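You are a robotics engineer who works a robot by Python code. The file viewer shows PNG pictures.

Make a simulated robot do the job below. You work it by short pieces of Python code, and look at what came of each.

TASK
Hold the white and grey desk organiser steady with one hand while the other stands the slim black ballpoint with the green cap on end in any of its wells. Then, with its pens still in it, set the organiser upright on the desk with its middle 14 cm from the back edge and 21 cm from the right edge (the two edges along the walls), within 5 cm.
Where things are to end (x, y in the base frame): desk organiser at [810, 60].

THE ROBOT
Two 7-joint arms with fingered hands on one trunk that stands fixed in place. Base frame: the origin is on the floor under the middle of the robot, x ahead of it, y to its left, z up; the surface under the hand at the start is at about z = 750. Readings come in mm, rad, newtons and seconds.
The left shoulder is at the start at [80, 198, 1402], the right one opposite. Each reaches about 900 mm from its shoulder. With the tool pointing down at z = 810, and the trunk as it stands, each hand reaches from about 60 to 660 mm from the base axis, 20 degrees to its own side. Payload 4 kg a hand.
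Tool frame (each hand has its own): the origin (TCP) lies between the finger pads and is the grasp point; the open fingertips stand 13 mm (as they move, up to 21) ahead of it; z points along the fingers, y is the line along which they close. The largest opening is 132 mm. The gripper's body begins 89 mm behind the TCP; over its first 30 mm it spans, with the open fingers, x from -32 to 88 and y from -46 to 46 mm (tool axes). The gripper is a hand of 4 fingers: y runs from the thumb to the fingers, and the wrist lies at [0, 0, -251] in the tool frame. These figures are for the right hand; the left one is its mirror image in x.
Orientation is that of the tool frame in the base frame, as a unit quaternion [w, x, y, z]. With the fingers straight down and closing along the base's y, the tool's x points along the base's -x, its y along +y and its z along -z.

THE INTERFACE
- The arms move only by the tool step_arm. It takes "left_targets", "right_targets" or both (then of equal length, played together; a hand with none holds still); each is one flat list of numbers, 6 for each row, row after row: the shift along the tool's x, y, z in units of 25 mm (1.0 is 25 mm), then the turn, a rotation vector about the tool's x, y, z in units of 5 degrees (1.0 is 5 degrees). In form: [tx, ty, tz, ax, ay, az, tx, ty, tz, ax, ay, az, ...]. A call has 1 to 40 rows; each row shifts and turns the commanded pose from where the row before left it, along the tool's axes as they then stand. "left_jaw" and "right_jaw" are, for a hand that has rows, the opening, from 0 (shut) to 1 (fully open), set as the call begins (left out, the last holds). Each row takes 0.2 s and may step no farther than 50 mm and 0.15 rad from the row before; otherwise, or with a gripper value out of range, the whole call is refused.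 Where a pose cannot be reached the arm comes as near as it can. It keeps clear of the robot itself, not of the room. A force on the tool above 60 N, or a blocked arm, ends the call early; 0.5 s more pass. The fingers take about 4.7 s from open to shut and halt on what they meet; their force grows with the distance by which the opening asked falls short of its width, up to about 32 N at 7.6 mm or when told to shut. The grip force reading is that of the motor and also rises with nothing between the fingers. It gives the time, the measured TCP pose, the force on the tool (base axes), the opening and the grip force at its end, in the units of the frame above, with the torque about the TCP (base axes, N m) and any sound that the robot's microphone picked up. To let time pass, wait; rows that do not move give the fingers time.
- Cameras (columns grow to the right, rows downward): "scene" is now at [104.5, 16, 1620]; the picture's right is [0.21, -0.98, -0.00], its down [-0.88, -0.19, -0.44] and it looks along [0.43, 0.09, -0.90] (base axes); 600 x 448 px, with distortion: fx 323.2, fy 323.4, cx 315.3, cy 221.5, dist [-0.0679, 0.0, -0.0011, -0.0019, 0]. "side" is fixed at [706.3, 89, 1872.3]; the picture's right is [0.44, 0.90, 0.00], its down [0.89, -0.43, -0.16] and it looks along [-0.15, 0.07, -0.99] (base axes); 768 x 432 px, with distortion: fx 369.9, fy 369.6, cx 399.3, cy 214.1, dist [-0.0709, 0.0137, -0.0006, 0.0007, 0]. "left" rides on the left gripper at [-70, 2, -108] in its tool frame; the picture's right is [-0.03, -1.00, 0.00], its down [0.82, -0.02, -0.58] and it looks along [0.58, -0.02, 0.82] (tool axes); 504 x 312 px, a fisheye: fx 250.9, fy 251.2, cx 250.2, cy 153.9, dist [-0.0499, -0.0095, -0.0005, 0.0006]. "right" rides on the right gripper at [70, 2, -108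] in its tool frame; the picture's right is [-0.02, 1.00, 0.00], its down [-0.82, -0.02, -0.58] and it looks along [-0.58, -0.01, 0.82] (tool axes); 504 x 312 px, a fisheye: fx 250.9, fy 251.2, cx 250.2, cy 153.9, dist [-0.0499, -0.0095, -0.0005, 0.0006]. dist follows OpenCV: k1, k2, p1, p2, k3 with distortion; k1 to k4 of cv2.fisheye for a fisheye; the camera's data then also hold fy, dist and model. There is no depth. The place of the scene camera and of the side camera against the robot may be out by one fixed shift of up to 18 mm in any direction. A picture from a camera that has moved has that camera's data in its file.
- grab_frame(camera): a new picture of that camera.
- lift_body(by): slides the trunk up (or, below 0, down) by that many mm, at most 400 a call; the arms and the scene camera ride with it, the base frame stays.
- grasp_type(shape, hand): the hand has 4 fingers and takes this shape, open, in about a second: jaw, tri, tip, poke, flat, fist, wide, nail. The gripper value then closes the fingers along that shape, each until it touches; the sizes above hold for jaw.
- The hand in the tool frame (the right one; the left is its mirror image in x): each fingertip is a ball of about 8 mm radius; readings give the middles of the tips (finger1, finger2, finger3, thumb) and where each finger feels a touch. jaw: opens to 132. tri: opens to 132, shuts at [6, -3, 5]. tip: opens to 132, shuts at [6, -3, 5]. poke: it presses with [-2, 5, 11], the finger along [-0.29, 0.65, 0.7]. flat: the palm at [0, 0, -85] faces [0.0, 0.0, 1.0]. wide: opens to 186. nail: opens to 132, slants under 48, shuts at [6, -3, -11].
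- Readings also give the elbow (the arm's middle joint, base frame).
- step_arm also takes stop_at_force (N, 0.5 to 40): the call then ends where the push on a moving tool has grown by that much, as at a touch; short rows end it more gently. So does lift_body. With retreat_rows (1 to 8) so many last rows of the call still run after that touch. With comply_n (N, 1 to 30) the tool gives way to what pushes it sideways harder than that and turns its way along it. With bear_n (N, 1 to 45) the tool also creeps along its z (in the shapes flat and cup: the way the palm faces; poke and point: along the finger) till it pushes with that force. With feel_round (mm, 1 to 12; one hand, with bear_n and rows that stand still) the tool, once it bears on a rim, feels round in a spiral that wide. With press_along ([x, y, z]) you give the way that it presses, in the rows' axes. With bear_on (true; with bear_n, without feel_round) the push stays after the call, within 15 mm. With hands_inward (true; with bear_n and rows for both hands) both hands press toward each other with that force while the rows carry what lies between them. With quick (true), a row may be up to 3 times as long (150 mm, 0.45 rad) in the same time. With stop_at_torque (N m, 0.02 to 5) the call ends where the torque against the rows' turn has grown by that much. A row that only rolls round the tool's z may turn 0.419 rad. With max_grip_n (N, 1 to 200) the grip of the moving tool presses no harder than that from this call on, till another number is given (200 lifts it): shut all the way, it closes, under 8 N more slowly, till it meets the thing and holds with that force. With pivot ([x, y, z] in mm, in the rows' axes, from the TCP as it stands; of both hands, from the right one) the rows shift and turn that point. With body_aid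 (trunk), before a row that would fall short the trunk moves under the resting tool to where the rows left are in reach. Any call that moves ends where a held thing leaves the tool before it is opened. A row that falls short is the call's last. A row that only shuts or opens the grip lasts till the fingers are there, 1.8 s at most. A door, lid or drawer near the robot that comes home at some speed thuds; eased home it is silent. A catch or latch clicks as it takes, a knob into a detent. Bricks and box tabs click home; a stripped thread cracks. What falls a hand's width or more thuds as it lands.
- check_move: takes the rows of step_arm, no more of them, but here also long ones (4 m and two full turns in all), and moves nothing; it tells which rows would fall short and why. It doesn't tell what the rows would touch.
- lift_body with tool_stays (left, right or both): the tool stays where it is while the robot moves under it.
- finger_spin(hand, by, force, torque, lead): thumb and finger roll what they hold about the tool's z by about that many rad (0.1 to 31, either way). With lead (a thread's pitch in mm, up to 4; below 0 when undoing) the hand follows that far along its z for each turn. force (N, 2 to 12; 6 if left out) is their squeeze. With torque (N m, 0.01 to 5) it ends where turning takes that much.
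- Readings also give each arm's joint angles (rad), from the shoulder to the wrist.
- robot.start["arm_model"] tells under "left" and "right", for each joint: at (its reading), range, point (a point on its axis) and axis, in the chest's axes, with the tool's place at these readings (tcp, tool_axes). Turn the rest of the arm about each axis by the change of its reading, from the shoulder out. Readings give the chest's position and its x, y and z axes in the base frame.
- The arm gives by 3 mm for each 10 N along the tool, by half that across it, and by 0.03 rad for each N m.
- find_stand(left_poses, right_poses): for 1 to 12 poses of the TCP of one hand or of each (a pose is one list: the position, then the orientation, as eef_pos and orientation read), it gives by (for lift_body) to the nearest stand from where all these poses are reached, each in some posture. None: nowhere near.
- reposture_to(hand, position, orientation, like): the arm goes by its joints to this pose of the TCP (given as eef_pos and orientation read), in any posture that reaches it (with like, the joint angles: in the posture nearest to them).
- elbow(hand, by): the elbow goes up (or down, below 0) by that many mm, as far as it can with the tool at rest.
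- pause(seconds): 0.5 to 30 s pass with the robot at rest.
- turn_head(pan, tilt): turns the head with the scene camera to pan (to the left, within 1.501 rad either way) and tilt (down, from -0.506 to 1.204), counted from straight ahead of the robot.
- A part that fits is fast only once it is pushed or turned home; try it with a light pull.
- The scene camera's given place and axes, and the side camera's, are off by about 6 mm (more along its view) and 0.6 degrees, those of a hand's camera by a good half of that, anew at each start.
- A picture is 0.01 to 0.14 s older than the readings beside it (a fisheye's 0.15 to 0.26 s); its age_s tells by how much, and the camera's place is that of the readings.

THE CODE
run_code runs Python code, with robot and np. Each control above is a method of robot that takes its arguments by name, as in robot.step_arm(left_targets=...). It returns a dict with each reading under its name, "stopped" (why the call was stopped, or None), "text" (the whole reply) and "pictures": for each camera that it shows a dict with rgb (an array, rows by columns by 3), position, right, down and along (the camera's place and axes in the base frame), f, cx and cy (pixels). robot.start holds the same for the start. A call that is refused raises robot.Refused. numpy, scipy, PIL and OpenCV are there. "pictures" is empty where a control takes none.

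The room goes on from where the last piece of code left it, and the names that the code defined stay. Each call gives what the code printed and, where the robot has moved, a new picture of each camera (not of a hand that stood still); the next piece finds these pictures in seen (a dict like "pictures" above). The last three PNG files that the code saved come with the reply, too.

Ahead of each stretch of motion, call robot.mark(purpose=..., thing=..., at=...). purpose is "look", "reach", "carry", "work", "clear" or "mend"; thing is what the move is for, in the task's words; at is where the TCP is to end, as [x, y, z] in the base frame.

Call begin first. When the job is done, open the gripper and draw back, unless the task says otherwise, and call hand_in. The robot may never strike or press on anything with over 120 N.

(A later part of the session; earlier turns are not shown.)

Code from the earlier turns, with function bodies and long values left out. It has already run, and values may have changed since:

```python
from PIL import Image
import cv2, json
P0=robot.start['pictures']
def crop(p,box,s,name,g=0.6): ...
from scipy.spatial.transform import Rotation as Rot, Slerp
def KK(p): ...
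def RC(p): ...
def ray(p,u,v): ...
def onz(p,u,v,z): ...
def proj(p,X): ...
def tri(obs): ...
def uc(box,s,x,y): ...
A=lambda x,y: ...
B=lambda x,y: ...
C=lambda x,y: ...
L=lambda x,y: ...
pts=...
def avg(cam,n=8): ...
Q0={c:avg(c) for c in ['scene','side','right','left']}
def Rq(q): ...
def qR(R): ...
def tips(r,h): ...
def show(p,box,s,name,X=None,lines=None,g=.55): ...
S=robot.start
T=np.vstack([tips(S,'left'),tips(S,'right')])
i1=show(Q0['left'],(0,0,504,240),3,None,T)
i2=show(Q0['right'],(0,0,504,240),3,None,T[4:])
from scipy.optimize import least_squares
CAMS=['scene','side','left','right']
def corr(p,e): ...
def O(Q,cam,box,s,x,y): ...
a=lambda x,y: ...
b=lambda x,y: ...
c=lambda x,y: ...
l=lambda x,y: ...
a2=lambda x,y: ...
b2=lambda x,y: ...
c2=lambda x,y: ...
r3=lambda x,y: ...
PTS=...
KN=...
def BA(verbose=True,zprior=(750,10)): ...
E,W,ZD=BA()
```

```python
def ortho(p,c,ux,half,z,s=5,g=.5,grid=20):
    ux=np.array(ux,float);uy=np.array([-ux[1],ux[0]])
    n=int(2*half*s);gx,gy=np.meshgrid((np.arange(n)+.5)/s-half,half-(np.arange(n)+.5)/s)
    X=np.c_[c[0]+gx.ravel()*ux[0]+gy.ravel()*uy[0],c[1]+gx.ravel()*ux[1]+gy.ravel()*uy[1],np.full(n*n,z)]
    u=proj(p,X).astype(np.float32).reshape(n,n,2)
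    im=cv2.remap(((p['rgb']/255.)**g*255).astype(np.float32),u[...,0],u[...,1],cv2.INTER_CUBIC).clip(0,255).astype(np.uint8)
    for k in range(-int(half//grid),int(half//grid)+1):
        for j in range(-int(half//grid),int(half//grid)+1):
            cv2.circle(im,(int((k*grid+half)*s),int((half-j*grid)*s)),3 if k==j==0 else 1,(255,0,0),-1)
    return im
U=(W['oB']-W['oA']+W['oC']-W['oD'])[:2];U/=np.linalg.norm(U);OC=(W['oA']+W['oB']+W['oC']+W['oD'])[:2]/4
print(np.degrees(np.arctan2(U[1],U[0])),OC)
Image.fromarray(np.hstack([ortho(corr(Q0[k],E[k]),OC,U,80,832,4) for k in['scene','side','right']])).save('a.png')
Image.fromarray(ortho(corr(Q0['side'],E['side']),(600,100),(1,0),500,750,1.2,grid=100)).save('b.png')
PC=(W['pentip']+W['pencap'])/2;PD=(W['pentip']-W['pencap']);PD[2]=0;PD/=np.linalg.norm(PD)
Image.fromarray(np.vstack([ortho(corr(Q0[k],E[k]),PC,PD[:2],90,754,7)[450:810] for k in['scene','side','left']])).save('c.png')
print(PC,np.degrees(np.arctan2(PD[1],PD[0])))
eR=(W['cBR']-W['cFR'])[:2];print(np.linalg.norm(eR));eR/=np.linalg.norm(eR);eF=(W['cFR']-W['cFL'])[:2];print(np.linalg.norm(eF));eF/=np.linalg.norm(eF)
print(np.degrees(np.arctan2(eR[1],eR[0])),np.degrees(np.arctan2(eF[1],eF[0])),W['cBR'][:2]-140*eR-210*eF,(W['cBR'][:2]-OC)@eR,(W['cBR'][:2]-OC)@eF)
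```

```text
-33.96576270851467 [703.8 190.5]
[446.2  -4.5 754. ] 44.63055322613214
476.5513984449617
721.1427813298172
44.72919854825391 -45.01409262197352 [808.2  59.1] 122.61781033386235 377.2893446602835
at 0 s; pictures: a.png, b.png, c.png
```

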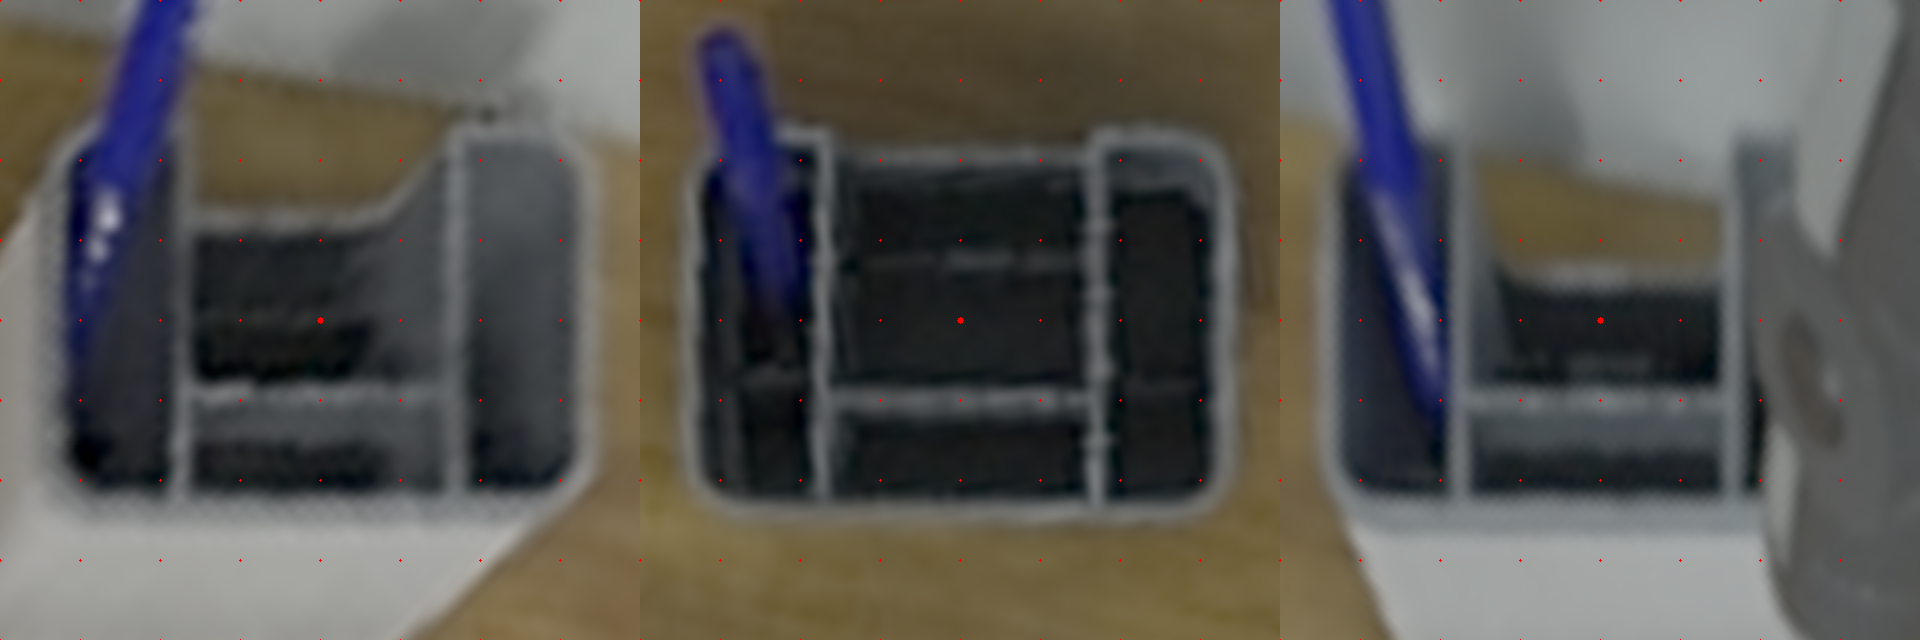

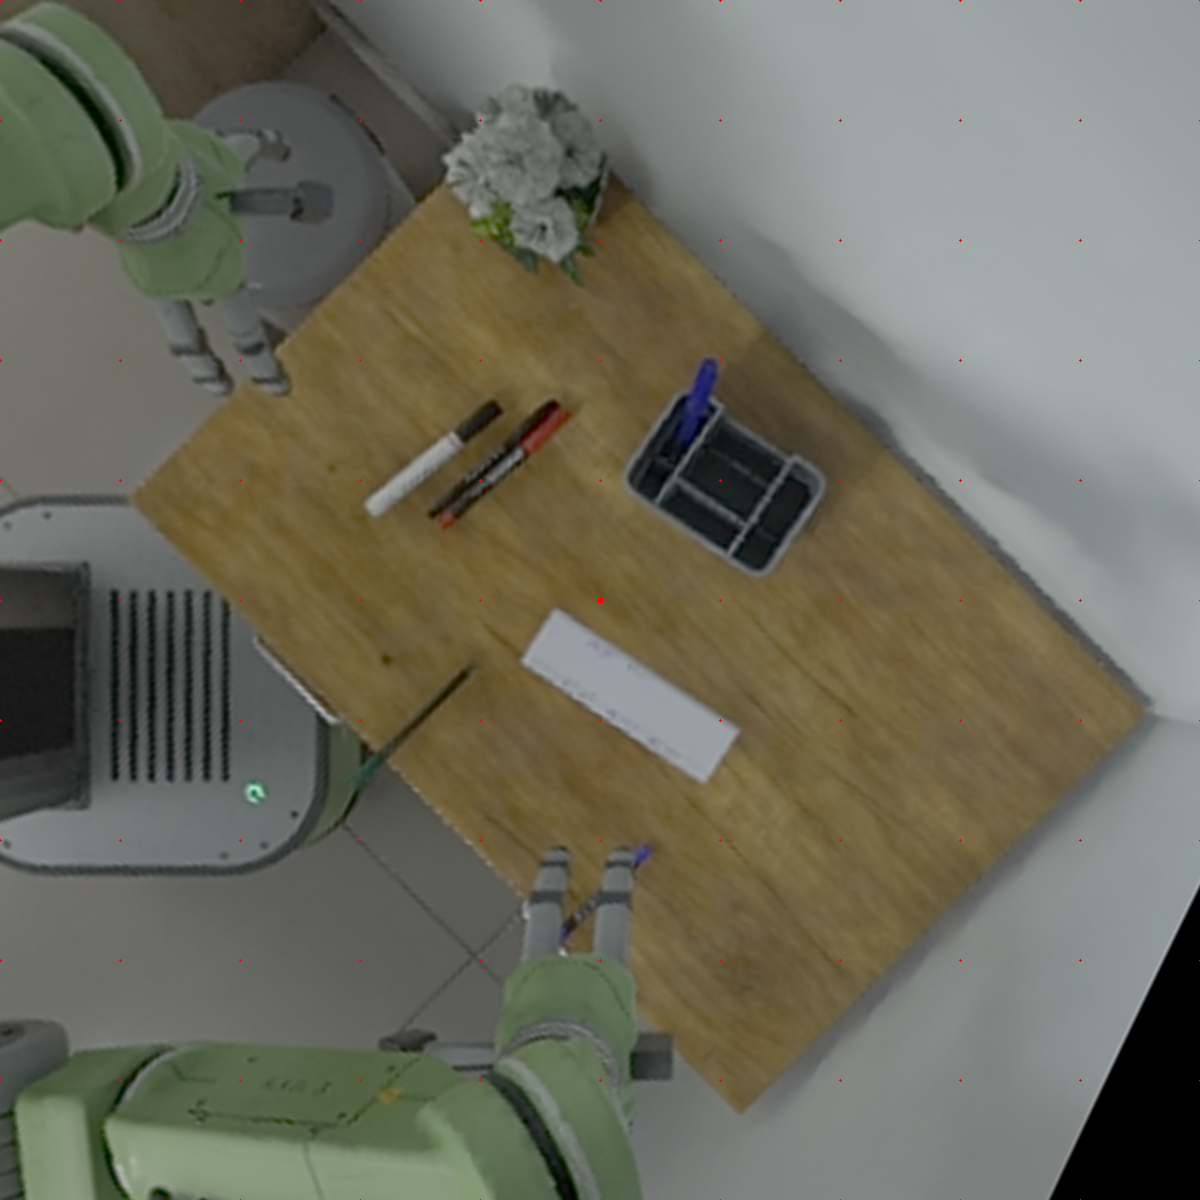

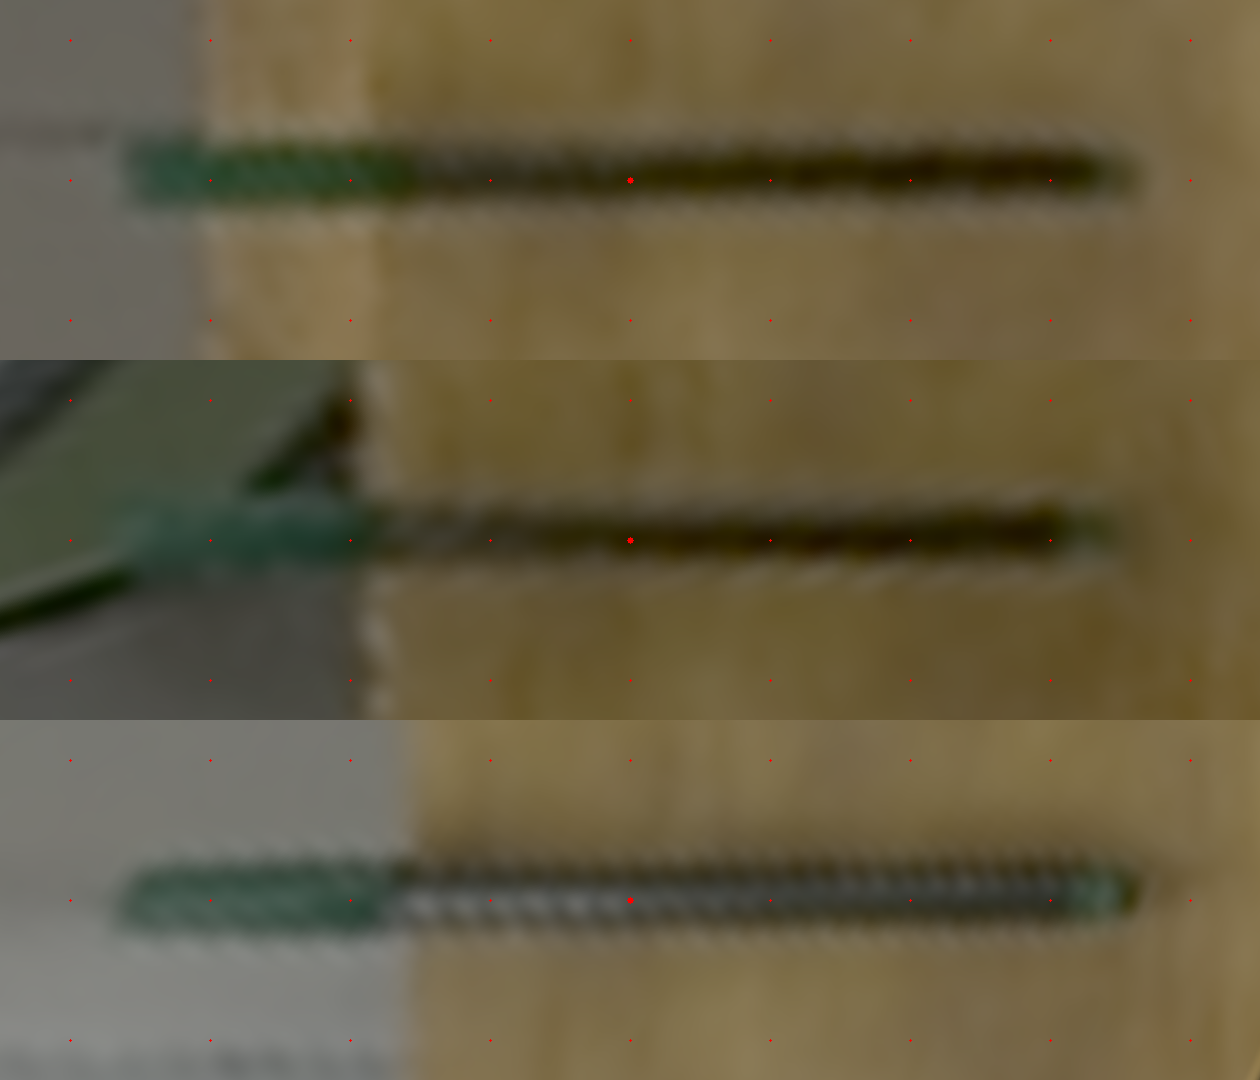

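```python
V=np.array([-U[1],U[0]]);OC=OC-1.0*V
def org(u,v,z,c=None,uu=None):
    c=OC if c is None else c;uu=U if uu is None else uu
    return np.r_[c+u*uu+v*np.array([-uu[1],uu[0]]),z]
def orglines(c=None,uu=None,dz=0):
    Ls=[];o=lambda u,v,z:org(u,v,z+dz,c,uu)
    for z in(750,832):
        pts=[]
        for (su,sv,a0) in[(1,1,0),(-1,1,90),(-1,-1,180),(1,-1,270)]:
            for t in np.radians(np.linspace(a0,a0+90,4)): pts.append(o(su*53.5+15*np.cos(t),sv*34+15*np.sin(t),z))
        Ls+=[(pts[i],pts[(i+1)%len(pts)]) for i in range(len(pts))]
    Ls+=[(o(s*34.5,-47,832),o(s*34.5,48,832)) for s in(1,-1)]+[(o(-34,-19,832),o(34,-19,832)),(o(-33,48,797),o(33,48,797))]+[(o(s*33,48,797),o(s*33,48,832)) for s in(1,-1)]
    return Ls
def circ(c,r,z): 
    p=[np.array([c[0]+r*np.cos(t),c[1]+r*np.sin(t),z]) for t in np.linspace(0,2*np.pi,17)];return list(zip(p[:-1],p[1:]))
cc={k:corr(Q0[k],E[k]) for k in CAMS}
Ls=orglines()+circ((560,420),55,860)+circ((560,420),30,750)
show(cc['scene'],(180,110,335,210),8,'a.png',lines=Ls);show(cc['side'],(400,140,520,295),6,'b.png',lines=Ls);show(cc['right'],(360,20,504,145),8,'c.png',lines=Ls)
Rr=Rq(S['right_orientation']);pr=np.array(S['right_eef_pos'])
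for x,y in[(1198,1090),(1245,1212),(300,1110)]:
    o,d=ray(cc['right'],*uc((0,0),3,x,y-720));o=(o-pr)@Rr;d=d@Rr
    print(o+d*(28-o[0])/d[0])
```

```text
[ 28.   66.9 -22.8]
[ 28.   57.4 -51.9]
[ 28.  -67.5 -22.1]
at 0 s; pictures: a.png, b.png, c.png
```

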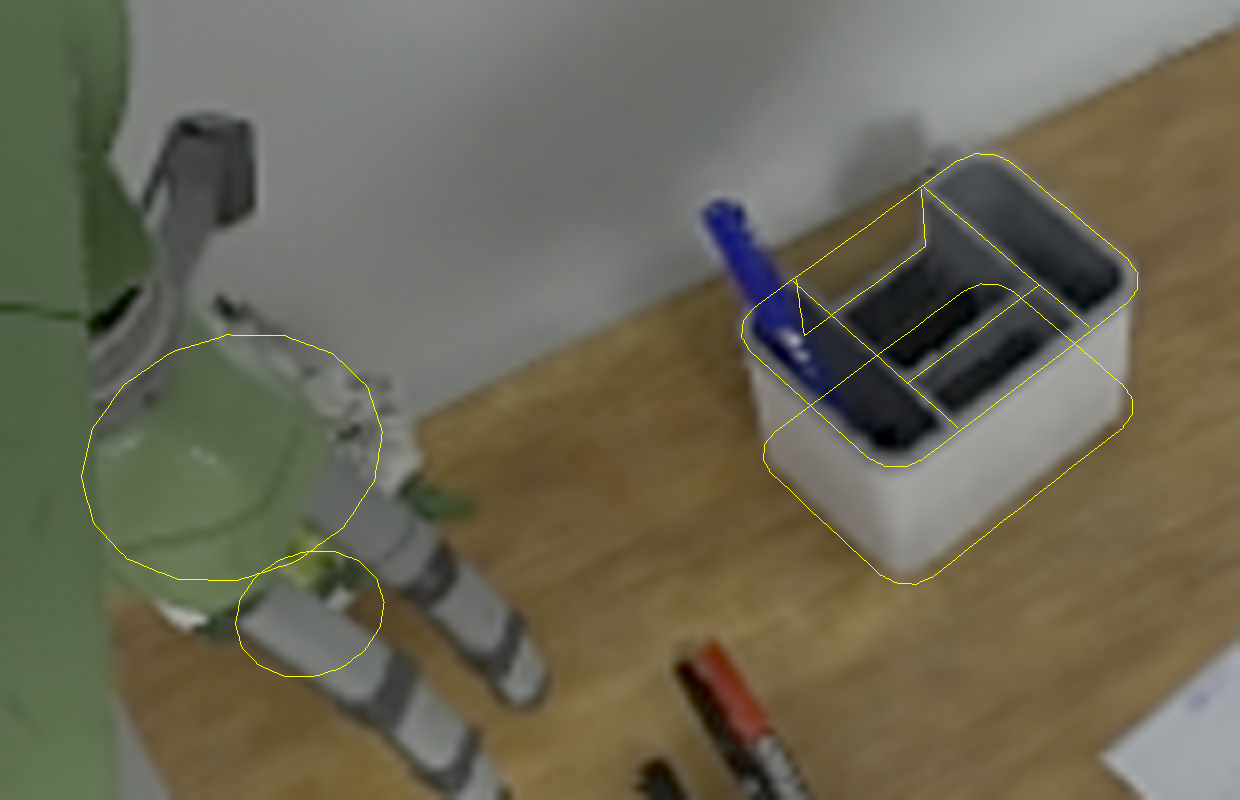

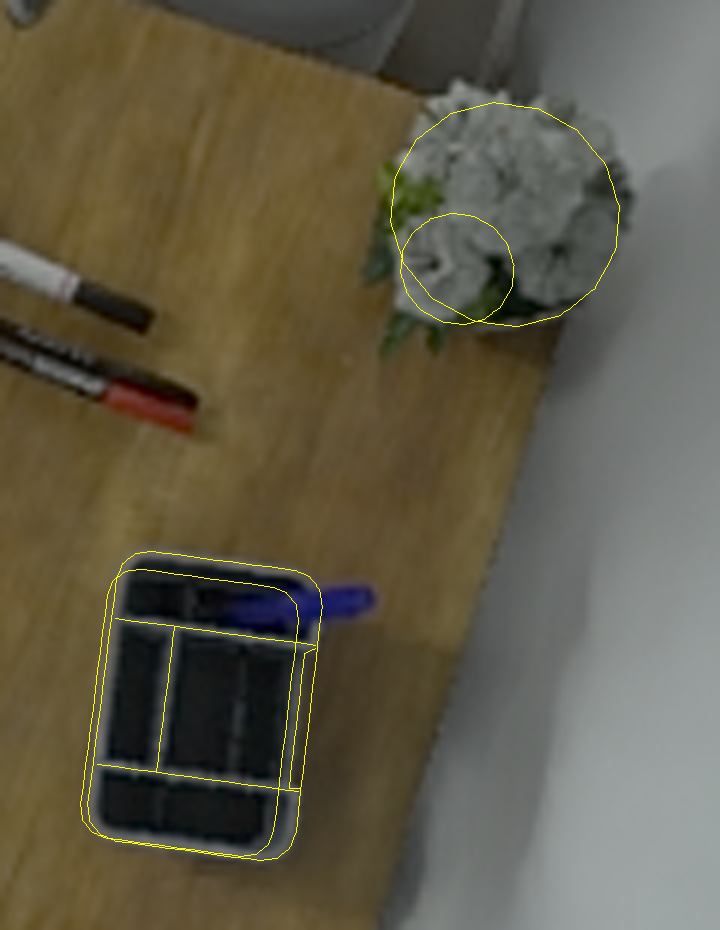

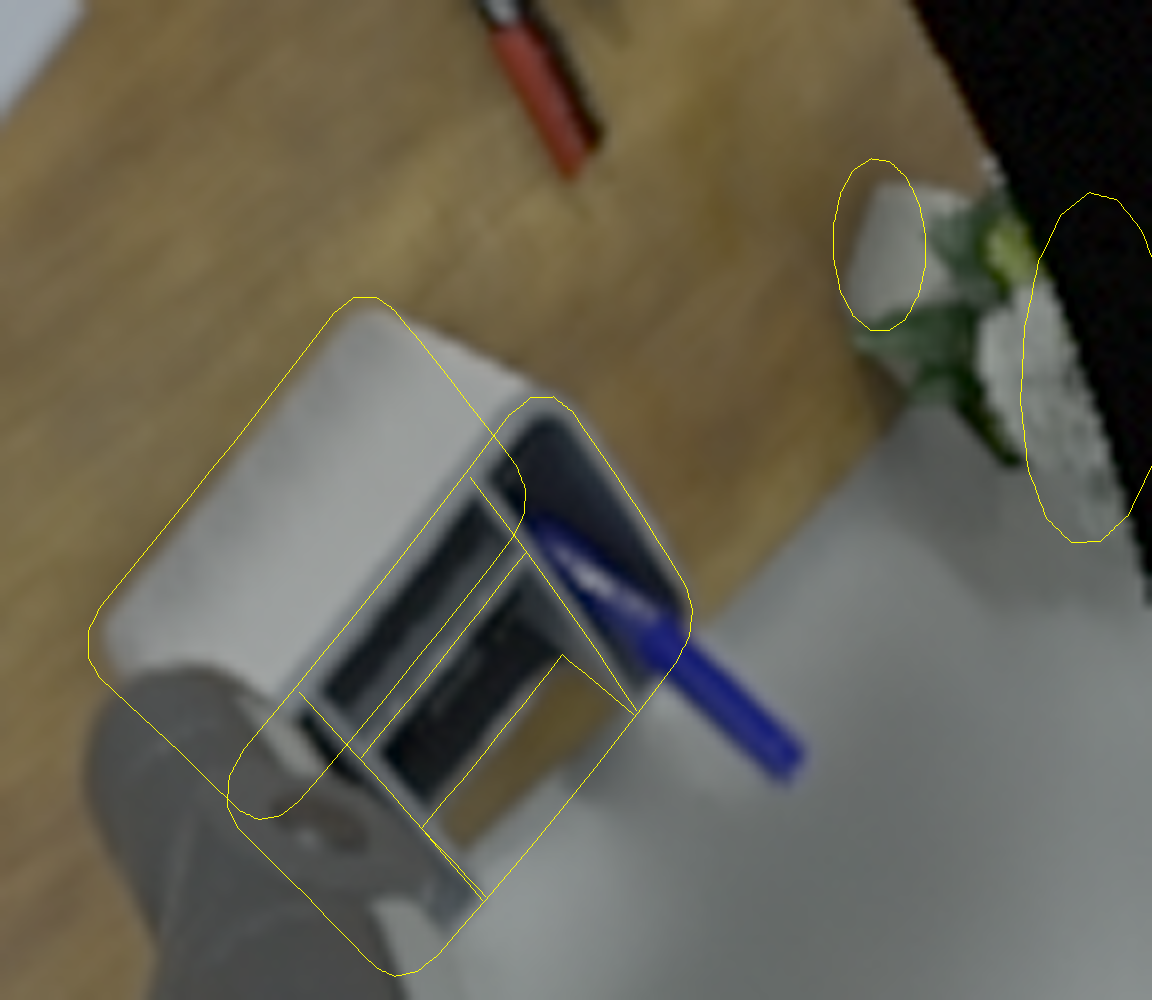

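```python
AM=S['arm_model']
def fk(h,q,chest):
    m=AM[h];R=np.eye(3);t=np.zeros(3);pts=[]
    for i in range(7):
        p=np.array(m['point'][i]);ax=np.array(m['axis'][i]);ax/=np.linalg.norm(ax)
        pts.append(R@p+t);Ri=Rot.from_rotvec(ax*(q[i]-m['at'][i])).as_matrix()
        t=t+R@(p-Ri@p);R=R@Ri
    return R@m['tcp']+t+chest,R@np.array(m['tool_axes']).T,np.array(pts)+chest
def ik(h,p,R,q0,chest,w=.5):
    lo,hi=np.array(AM[h]['range']).T;q0=np.clip(q0,lo+1e-4,hi-1e-4)
    def f(q):
        pp,RR,_=fk(h,q,chest);return np.r_[pp-p,200*Rot.from_matrix(RR@R.T).as_rotvec(),w*(q-q0)]
    s=least_squares(f,q0,bounds=(lo,hi));return s.x,np.linalg.norm(s.fun[:6])
def Rhp(head,pitch,roll=0):
    h,p=np.radians([head,pitch]);d=np.array([np.cos(h),np.sin(h),0]);z=d*np.cos(p)+np.array([0,0,-np.sin(p)]);y=np.array([-d[1],d[0],0])
    return np.c_[np.cross(y,z),y,z]@Rot.from_euler('z',roll,degrees=True).as_matrix()
np.set_printoptions(precision=2,suppress=True,linewidth=170)
RL=Rhp(-34,35);pL=org(-46,0,789);pL2=pL+np.r_[np.array([810,60])-OC,0]
RP=Rhp(44.6,45);pP=PC-PD*57
pI=org(50,-30,882)
rng=np.random.default_rng(0)
for dz in(-100,-150,-200):
    ch=np.array(S['chest position'])+[0,0,dz];print('dz',dz)
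    for nm,h,p,R,q0 in[('L',"left",pL,RL,S['left_joint angles']),('L2',"left",pL2,RL,S['left_joint angles']),('P','right',pP,RP,[-.1,-.6,1.2,1,1.2,-.8,0]),('P+','right',pP,RP,[-.1,-.6,1.2,1,-2,.8,0]),('I','right',pI,Rhp(40,45,180),[-.4,.8,.5,.6,.5,-1,0]),('I+','right',pI+[0,0,100],Rhp(40,45,180),[-.4,.8,.5,.6,.5,-1,0])]:
        q,e=ik(h,p,R,np.array(q0),ch);print(nm,q,round(e,1),'elbow',fk(h,q,ch)[2][3].round(),'wrist',fk(h,q,ch)[2][5].round())
pose=lambda p,R:[float(x) for x in p]+qR(R)
print(robot.find_stand(left_poses=[pose(pL,RL),pose(pL2,RL),pose(pL2+[0,0,30],RL)],right_poses=[pose(pP,RP),pose(pI,Rhp(40,45,180)),pose(pI+[0,0,100],Rhp(40,45,180))])['text'])
```

```text
dz -100
L [ 0.31  0.07  0.56  0.76  1.23 -1.09  0.56] 0.0 elbow [ 214.  241. 1021.] wrist [494. 331. 933.]
L2 [ 0.    0.7   0.05  0.46  1.17 -0.67  0.46] 0.0 elbow [ 329.  200. 1075.] wrist [601. 201. 933.]
P [-0.14 -0.84  0.81  1.42  0.87 -0.96 -2.25] 0.0 elbow [ -12. -210. 1021.] wrist [ 279. -169.  932.]
P+ [-0.14 -1.09  1.32  0.99 -2.62  0.8   0.27] 0.0 elbow [   7. -207. 1069.] wrist [ 279. -169.  932.]
I [-0.41  0.55  0.59  0.34  0.53 -0.87  1.36] 0.0 elbow [ 315.  -96. 1122.] wrist [ 592.   23. 1060.]
I+ [-0.41  0.48  0.82  0.43  0.56 -1.16  1.54] 0.0 elbow [ 310.  -98. 1145.] wrist [ 592.   23. 1160.]
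dz -150
L [ 0.31 -0.02  0.71  0.85  1.18 -1.2   0.73] 0.0 elbow [205. 238. 978.] wrist [494. 331. 933.]
L2 [ 0.    0.48  0.35  0.59  1.   -0.83  0.77] 0.0 elbow [ 305.  199. 1016.] wrist [601. 201. 933.]
P [-0.14 -0.93  0.9   1.55  0.85 -1.09 -2.12] 0.0 elbow [ -21. -211.  982.] wrist [ 279. -169.  932.]
P+ [-0.14 -1.15  1.3   1.24 -2.77  0.95  0.38] 0.0 elbow [ -12. -209. 1023.] wrist [ 279. -169.  932.]
I [-0.41  0.5   0.72  0.41  0.54 -1.03  1.46] 0.0 elbow [ 310.  -98. 1080.] wrist [ 592.   23. 1060.]
I+ [-0.41  0.5   0.91  0.41  0.59 -1.27  1.6 ] 0.0 elbow [ 312.  -97. 1115.] wrist [ 592.   23. 1160.]
dz -200
L [ 0.31 -0.08  0.83  0.92  1.17 -1.31  0.88] 0.0 elbow [202. 237. 937.] wrist [494. 330. 933.]
L2 [ 0.    0.38  0.52  0.67  0.94 -0.96  0.95] 0.0 elbow [296. 199. 970.] wrist [601. 201. 933.]
P [-0.14 -0.99  0.97  1.68  0.85 -1.23 -1.99] 0.0 elbow [ -25. -211.  941.] wrist [ 279. -169.  932.]
P+ [-0.11 -1.15  1.23  1.48 -2.86  1.13  0.4 ] 4.5 elbow [ -24. -209.  969.] wrist [ 279. -174.  927.]
I [-0.41  0.48  0.82  0.43  0.56 -1.16  1.54] 0.0 elbow [ 310.  -98. 1045.] wrist [ 592.   23. 1060.]
I+ [-0.41  0.55  0.99  0.36  0.61 -1.37  1.66] 0.0 elbow [ 317.  -96. 1091.] wrist [ 592.   23. 1160.]
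by: -400.0
at 0 s; pictures: scene, side
```

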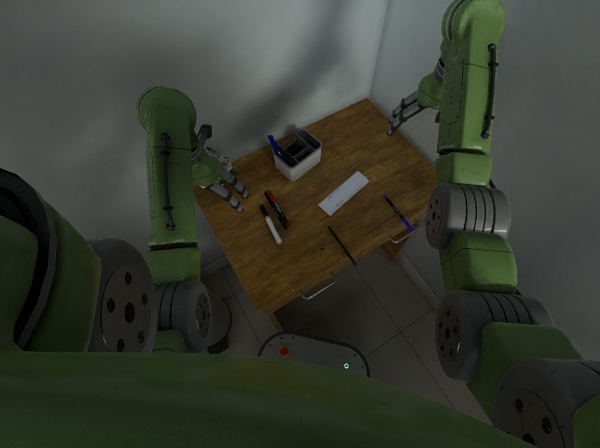

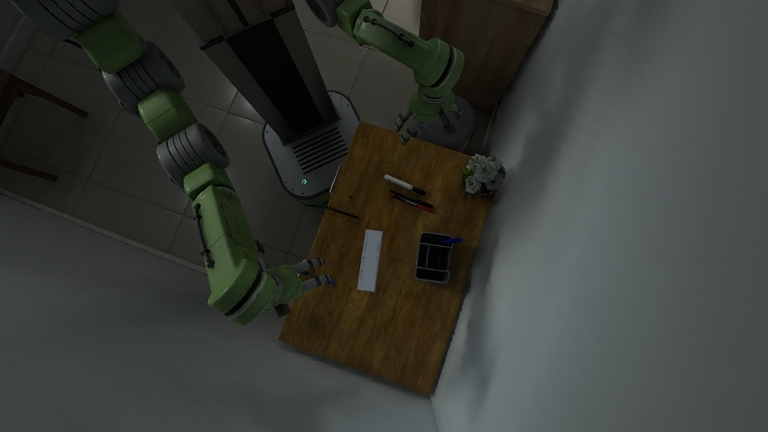

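```python
for nm,k,p,R in[('L','left_poses',pL,RL),('L2','left_poses',pL2,RL),('PA','right_poses',pP,RP),('PB','right_poses',pP,Rhp(44.6,45,180)),('IA','right_poses',pI,Rhp(40,45,180)),('IA+','right_poses',pI+[0,0,100],Rhp(40,45,180)),('IB','right_poses',pI,Rhp(40,45)),('IB+','right_poses',pI+[0,0,100],Rhp(40,45))]:
    print(nm,robot.find_stand(**{k:[pose(p,R)]})['text'])
ch=np.array(S['chest position'])+[0,0,-150];q0=np.array(S['right_joint angles'])
for roll,j7 in[(0,-2),(180,1)]:
    R=Rhp(44.6,45,roll);q1,e=ik('right',pP-40*R[:,2]+[0,0,60],R,np.array([-.1,-.6,1.2,1,1.2,-.8,j7]),ch);print(roll,q1,e)
    for s in np.linspace(0,1,9):
        p,RR,J=fk('right',q0+(q1-q0)*s,ch);print('  ',p.round(),RR[:,2],'wall',round((1044-p[0]+p[1])/1.414))
t2=lambda *o:tri([(corr(p,E[cm]),u,v) for cm,p,u,v in o])
print('handle',t2(a(620,768),b(241,328)),t2(a(503,836),b(284,218)),t2(a(862,610),b(135,606)))
```

```text
L by: -200.0
L2 by: -400.0
PA by: 0.0
PB by: 0.0
IA by: -300.0
IA+ by: -200.0
IB by: -300.0
IB+ by: -200.0
0 [-0.04 -1.15  1.08  1.78  0.93 -1.34 -2.02] 0.002006051706199183
   [ 621. -132.  938.] [ 0.  0. -1.] wall 206
   [ 628. -262.  920.] [ 0.17 -0.48 -0.86] wall 108
   [ 638. -347.  965.] [ 0.37 -0.78 -0.5 ] wall 42
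   [ 648. -360. 1035.] [ 0.59 -0.8  -0.07] wall 25
   [ 651. -304. 1088.] [ 0.8  -0.55  0.24] wall 63
   [ 636. -207. 1089.] [ 0.94 -0.13  0.31] wall 143
   [ 589. -110. 1032.] [0.95 0.28 0.11] wall 244
   [504. -55. 936.] [ 0.81  0.52 -0.29] wall 343
   [385. -64. 842.] [ 0.5   0.5  -0.71] wall 420
180 [-0.04 -1.15  1.08  1.77  0.93 -1.34  1.13] 0.002200393560206222
   [ 621. -132.  938.] [ 0.  0. -1.] wall 206
   [ 628. -263.  920.] [ 0.17 -0.48 -0.86] wall 108
   [ 638. -347.  965.] [ 0.37 -0.78 -0.5 ] wall 42
   [ 648. -360. 1035.] [ 0.59 -0.8  -0.07] wall 25
   [ 651. -304. 1088.] [ 0.8  -0.55  0.24] wall 63
   [ 636. -207. 1089.] [ 0.94 -0.13  0.31] wall 143
   [ 589. -110. 1032.] [0.95 0.28 0.11] wall 244
   [504. -55. 936.] [ 0.81  0.52 -0.29] wall 343
   [385. -64. 842.] [ 0.5   0.5  -0.71] wall 420
handle (array([356.29,  -6.26, 669.48]), [0.0, 0.0]) (array([285.99,  67.72, 671.75]), [1.7, 1.7]) (array([ 528.26, -177.96,  667.07]), [3.2, 3.2])
at 0 s; pictures: scene, side
```

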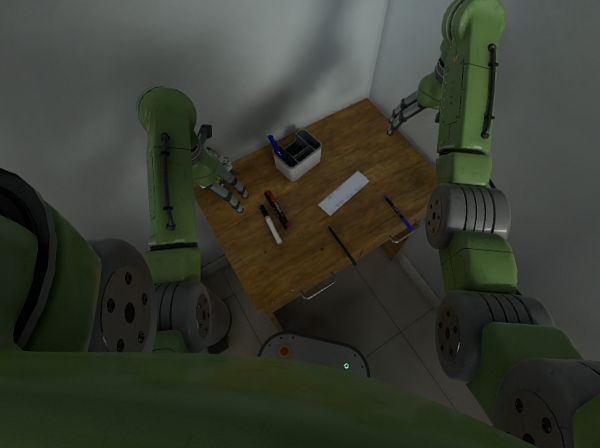

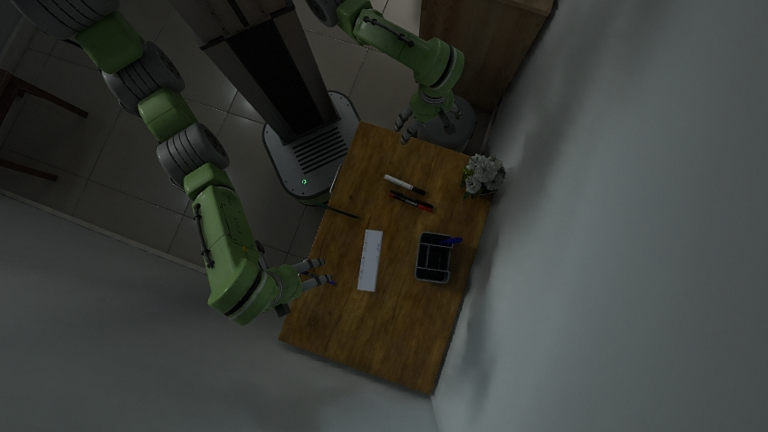

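```python
from scipy.interpolate import CubicSpline
def rows(p0,R0,poses):
    out=[];p,R=np.array(p0,float),R0
    for p1,R1 in poses:
        out+=list(R.T@(p1-p)/25)+list(np.degrees(Rot.from_matrix(R.T@R1).as_rotvec())/5);p,R=np.array(p1,float),R1
    return [float(x) for x in out]
def ease(n,k=.6):
    t=np.arange(1,n+1)/n;return (1-k)*t+k*(t*t*(3-2*t))
def bez(P,s):
    P=[np.array(p,float) for p in P]
    while len(P)>1:P=[a*(1-s)+b*s for a,b in zip(P[:-1],P[1:])]
    return P[0]
def slerp(R0,R1,s): return R0@Rot.from_rotvec(Rot.from_matrix(R0.T@R1).as_rotvec()*s).as_matrix()
def swtw(R0,R1,s,st=None):
    z0,z1=R0[:,2],R1[:,2];ax=np.cross(z0,z1);n=np.linalg.norm(ax);v=ax/n*np.arctan2(n,z0@z1) if n>1e-9 else ax
    tw=Rot.from_matrix((Rot.from_rotvec(v).as_matrix()@R0).T@R1).as_rotvec()
    return Rot.from_rotvec(v*s).as_matrix()@R0@Rot.from_rotvec(tw*(s if st is None else st)).as_matrix()
def path(P,R0,R1,n,k=.6): return [(bez(P,s),swtw(R0,R1,s)) for s in ease(n,k)]
def cur(r,h): return np.array(r[h+'_eef_pos'],float),Rq(r[h+'_orientation'])
DZ=np.array([0,0,-170.]);ch=np.array(S['chest position'])+DZ
pl0,Rl0=cur(S,'left');pr0,Rr0=cur(S,'right');pl0=pl0+DZ;pr0=pr0+DZ
RP=Rhp(44.6,83);pP=PC-PD*44+[0,0,8];RI=Rhp(15,8,180);pI=org(49,-30,868)
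pLpre=pL-75*RL[:,2]
lp=path([pl0,[510,245,850],pLpre],Rl0,RL,6)+path([pLpre,pL],RL,RL,2)+path([pL,pL],RL,RL,14)
rp=path([pr0,pP+[20,-10,110],pP+[0,0,45]],Rr0,RP,6)+path([pP+[0,0,45],pP],RP,RP,2)+path([pP,pP+[0,0,50]],RP,RP,1)+path([pP+[0,0,50],[480,-20,980],pI+[0,0,105]],RP,RI,10)+path([pI+[0,0,105],pI],RI,RI,3)
for h,pp in(('left',lp[:8]),('right',rp)):
    q=np.array(S[h+'_joint angles'])
    for p,R in pp:
        q,e=ik(h,p,R,q,ch);J=fk(h,q,ch)[2];print(h,p.round(),q,round(e,1),J[3].round(),J[5].round())
print(robot.check_move(left_targets=rows(pl0,Rl0,lp),right_targets=rows(pr0,Rr0,rp))['text'])
print(robot.check_move(left_targets=rows(pl0,Rl0,lp[:8]+[(pL+[0,0,25],RL),(pL2+[0,0,25],RL),(pL2,RL)]))['text'])
```

```text
left [422. 295. 841.] [ 0.34 -0.68  1.49  1.14  1.01 -2.41  2.12] 0.0 [ 120.  212. 1012.] [ 400.  310. 1091.]
left [462. 277. 843.] [ 0.35 -0.6   1.38  1.18  1.04 -2.25  1.93] 0.0 [ 127.  215. 1000.] [ 405.  316. 1085.]
left [508. 262. 843.] [ 0.37 -0.51  1.25  1.21  1.07 -2.03  1.67] 0.0 [135. 219. 986.] [ 412.  327. 1066.]
left [553. 253. 840.] [ 0.4  -0.41  1.1   1.2   1.12 -1.8   1.38] 0.0 [144. 225. 972.] [ 422.  341. 1035.]
left [591. 249. 836.] [ 0.42 -0.3   0.96  1.15  1.19 -1.6   1.11] 0.0 [156. 232. 962.] [ 434.  355. 1001.]
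left [614. 250. 832.] [ 0.43 -0.22  0.87  1.11  1.26 -1.48  0.91] 0.0 [165. 237. 956.] [444. 365. 976.]
left [640. 233. 811.] [ 0.37 -0.13  0.79  1.03  1.21 -1.37  0.87] 0.0 [182. 237. 955.] [469. 348. 955.]
left [665. 215. 789.] [ 0.31 -0.03  0.7   0.94  1.17 -1.26  0.81] 0.0 [203. 237. 956.] [494. 331. 933.]
right [ 582. -113.  904.] [-0.16  0.32  0.86  0.9   1.85  2.86  0.35] 0.0 [ 299. -161. 1041.] [ 580. -116. 1156.]
right [528. -88. 888.] [-0.23  0.03  1.06  1.    1.87  2.86  0.29] 0.0 [ 246. -158. 1019.] [ 522.  -94. 1139.]
right [477. -64. 866.] [-0.31 -0.19  1.1   1.2   1.91  2.83  0.24] 0.0 [ 198. -160.  992.] [ 466.  -75. 1117.]
right [440. -48. 843.] [-0.37 -0.3   1.02  1.38  2.    2.73  0.23] 0.0 [ 163. -165.  969.] [ 425.  -63. 1093.]
right [421. -39. 821.] [-0.41 -0.34  0.92  1.5   2.11  2.61  0.23] 0.0 [ 141. -171.  954.] [ 402.  -58. 1071.]
right [415. -35. 807.] [-0.42 -0.35  0.86  1.54  2.18  2.53  0.23] 0.0 [ 131. -174.  946.] [ 393.  -57. 1056.]
right [415. -35. 785.] [-0.42 -0.33  0.78  1.56  2.26  2.43  0.3 ] 0.0 [ 127. -176.  938.] [ 393.  -57. 1034.]
right [415. -35. 762.] [-0.42 -0.32  0.71  1.56  2.33  2.33  0.37] 0.0 [ 122. -178.  931.] [ 393.  -57. 1011.]
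right [415. -35. 812.] [-0.42 -0.38  0.92  1.52  2.18  2.53  0.23] 0.0 [ 131. -174.  951.] [ 393.  -57. 1061.]
right [423. -33. 831.] [-0.43 -0.4   0.94  1.57  2.2   2.48  0.12] 0.0 [ 127. -176.  952.] [ 383.  -59. 1077.]
right [437. -28. 856.] [-0.44 -0.43  0.97  1.63  2.25  2.38 -0.04] 0.0 [ 124. -177.  954.] [ 370.  -61. 1096.]
right [459. -19. 885.] [-0.46 -0.43  0.97  1.69  2.31  2.24 -0.22] 0.0 [ 123. -176.  954.] [ 359.  -59. 1112.]
right [488.  -4. 913.] [-0.49 -0.41  0.95  1.71  2.37  2.05 -0.42] 0.0 [ 126. -173.  953.] [ 355.  -52. 1120.]
right [525.  15. 936.] [-0.51 -0.35  0.91  1.7   2.44  1.81 -0.62] 0.0 [ 134. -167.  951.] [ 359.  -39. 1117.]
right [569.  40. 954.] [-0.54 -0.27  0.84  1.63  2.49  1.53 -0.81] 0.0 [ 147. -157.  949.] [ 375.  -20. 1102.]
right [615.  68. 966.] [-0.56 -0.16  0.76  1.52  2.51  1.25 -0.97] 0.0 [ 165. -144.  949.] [ 400.    5. 1079.]
right [660.  95. 971.] [-0.58 -0.02  0.66  1.37  2.49  0.97 -1.07] 0.0 [ 188. -127.  952.] [ 431.   31. 1052.]
right [700. 120. 973.] [-0.58  0.14  0.56  1.21  2.41  0.74 -1.09] 0.0 [ 213. -110.  960.] [ 463.   55. 1027.]
right [727. 137. 973.] [-0.59  0.27  0.45  1.1   2.28  0.58 -1.02] 0.0 [233. -96. 968.] [ 487.   73. 1008.]
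right [727. 137. 943.] [-0.59  0.3   0.37  1.08  2.19  0.52 -0.89] 0.0 [231. -97. 962.] [487.  73. 978.]
right [727. 137. 898.] [-0.59  0.36  0.21  1.05  1.99  0.43 -0.63] 0.0 [231. -97. 954.] [487.  73. 933.]
right [727. 137. 868.] [-0.59  0.43  0.08  1.02  1.78  0.39 -0.38] 0.0 [234. -95. 951.] [487.  73. 903.]
every row is in reach
left fingertips at the last pose, as now bent (base frame): [[717.0, 268.0, 973.0], [700.0, 280.0, 943.0], [617.0, 157.0, 943.0], [634.0, 146.0, 972.0]]
right fingertips at the last pose, as now bent (base frame): [[752.0, 68.0, 1057.0], [747.0, 66.0, 1021.0], [709.0, 209.0, 1021.0], [714.0, 211.0, 1057.0]]
every row is in reach
left fingertips at the last pose, as now bent (base frame): [[824.0, 139.0, 972.0], [807.0, 150.0, 943.0], [724.0, 28.0, 943.0], [741.0, 16.0, 972.0]]
at 0 s; pictures: scene, side
```

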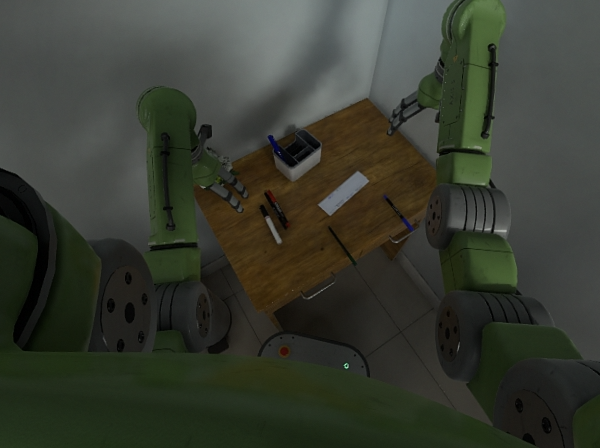

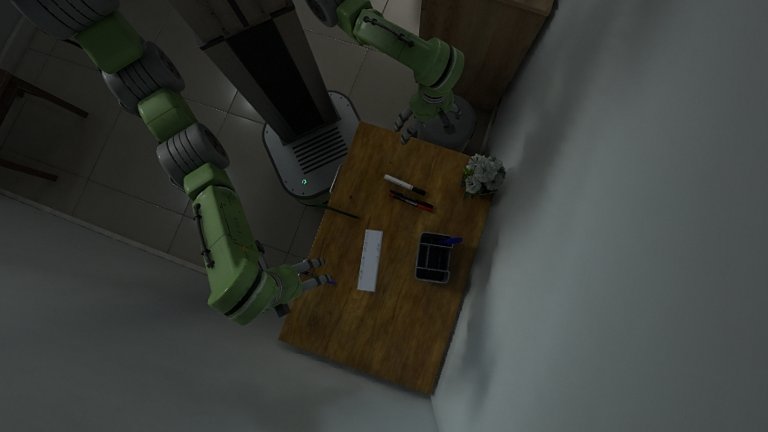

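```python
fl=lambda p:[round(float(x),1) for x in p]
robot.mark(purpose='reach',thing='white and grey desk organiser',at=fl(pL))
r=robot.lift_body(by=-170);print(r['stopped'],r['left_eef_pos'],r['right_eef_pos'],r['chest position'])
if not r['stopped']:
    pl0,Rl0=cur(r,'left');pr0,Rr0=cur(r,'right')
    pPpre=pP-45*RP[:,2]
    lp=path([pl0,[510,240,850],pLpre],Rl0,RL,14);rp=path([pr0,pP+[10,-15,110],pPpre],Rr0,RP,14)
    r=robot.step_arm(left_targets=rows(pl0,Rl0,lp),right_targets=rows(pr0,Rr0,rp),left_jaw=1.0,right_jaw=0.25)
    CMD={'left':lp[-1],'right':rp[-1]}
    print(r['text']);print(pLpre,pPpre)
```

```text
None [395.3, 308.8, 840.5] [622.3, -132.3, 914.7] [2.7, 0.2, 1233.5]
time_s: 6.5
left_eef_pos: [614.9, 250.4, 830.8]
left_orientation: [0.443, 0.258, 0.849, -0.133]
left_force: [0.4, -0.5, -0.3]
left_moment: [0.0, 0.02, 0.02]
left_finger_gap: 131.8
left_finger_force: 0.0
left_shape: jaw
left_fingertips: [[-17.6, 74.6, 5.0], [18.0, 73.9, 5.3], [17.9, -73.8, 4.6], [-18.4, -73.5, 5.4]]
left_joint angles: [0.428, -0.209, 0.834, 1.143, 1.257, -1.489, 0.927]
left_elbow: [163.2, 236.8, 953.3]
right_eef_pos: [409.4, -38.5, 807.4]
right_orientation: [0.058, -0.379, 0.923, 0.023]
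right_force: [-0.1, -0.1, -0.3]
right_moment: [-0.03, 0.0, -0.01]
right_finger_gap: 33.6
right_finger_force: 0.1
right_shape: jaw
right_fingertips: [[17.8, 25.6, 4.5], [-18.0, 25.2, 5.4], [-18.1, -24.6, 4.6], [17.3, -24.5, 4.1]]
right_joint angles: [-0.421, -0.363, 0.84, 1.597, 2.164, 2.548, 0.208]
right_elbow: [124.9, -177.8, 943.1]
left joints allow a turn about the tool's z of: [4.014, -2.269]
right joints allow a turn about the tool's z of: [2.967, -3.491]
trunk travel left (down, up): [-641.0, 199.0]
chest position: [2.2, 1.5, 1232.6]
chest axes: [[1.0, 0.0, -0.0015], [0.0, 1.0, -0.0006], [0.0015, 0.0006, 1.0]]
head pan, tilt: [0.213, 1.117]
[614.18 249.7  832.02] [410.94 -39.26 806.7 ]
at 6 s; pictures: scene, right, left, side
```

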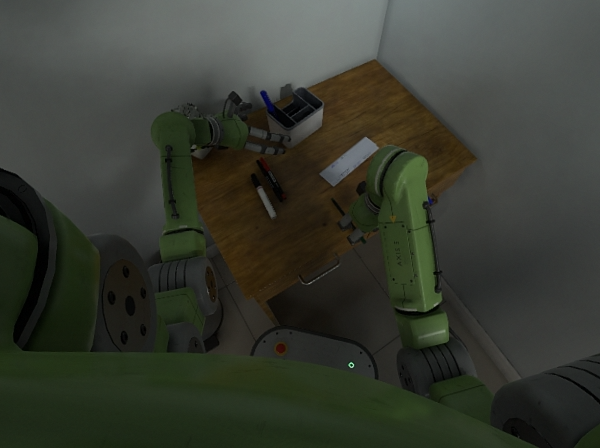

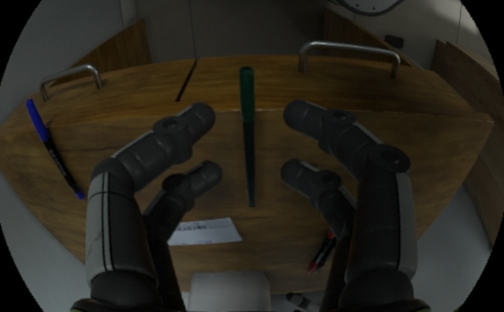

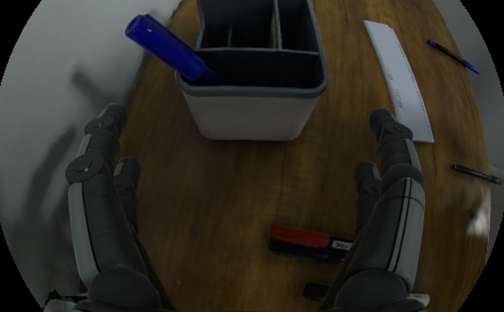

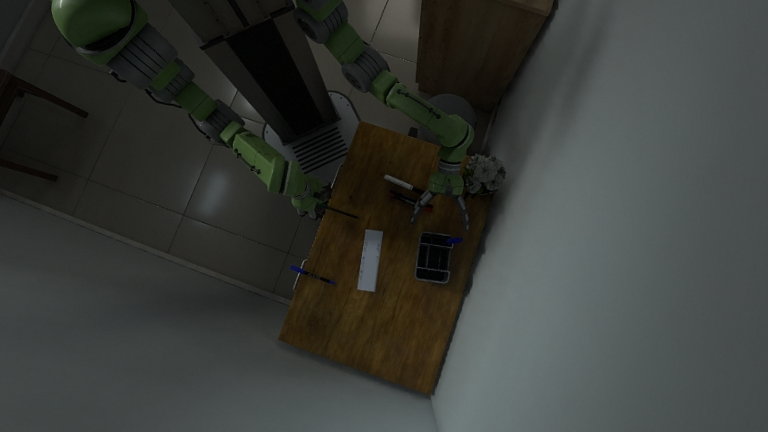

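```python
R1=r;Q1={k:avg(k,6) for k in CAMS};cc={k:corr(Q1[k],E[k]) for k in CAMS}
show(cc['left'],(100,0,400,170),5,'a.png',lines=orglines(),X=[W['bluetop']],g=.45)
show(cc['right'],(130,50,380,230),5,'b.png',X=np.vstack([tips(r,'right'),W['pentip'],W['pencap']]),lines=[(W['cFL'],W['cFR'])],g=.45)
show(cc['scene'],(230,70,340,165),9,'c.png',X=tips(r,'left'),g=.45)
```

```text
at 6 s; pictures: a.png, b.png, c.png
```

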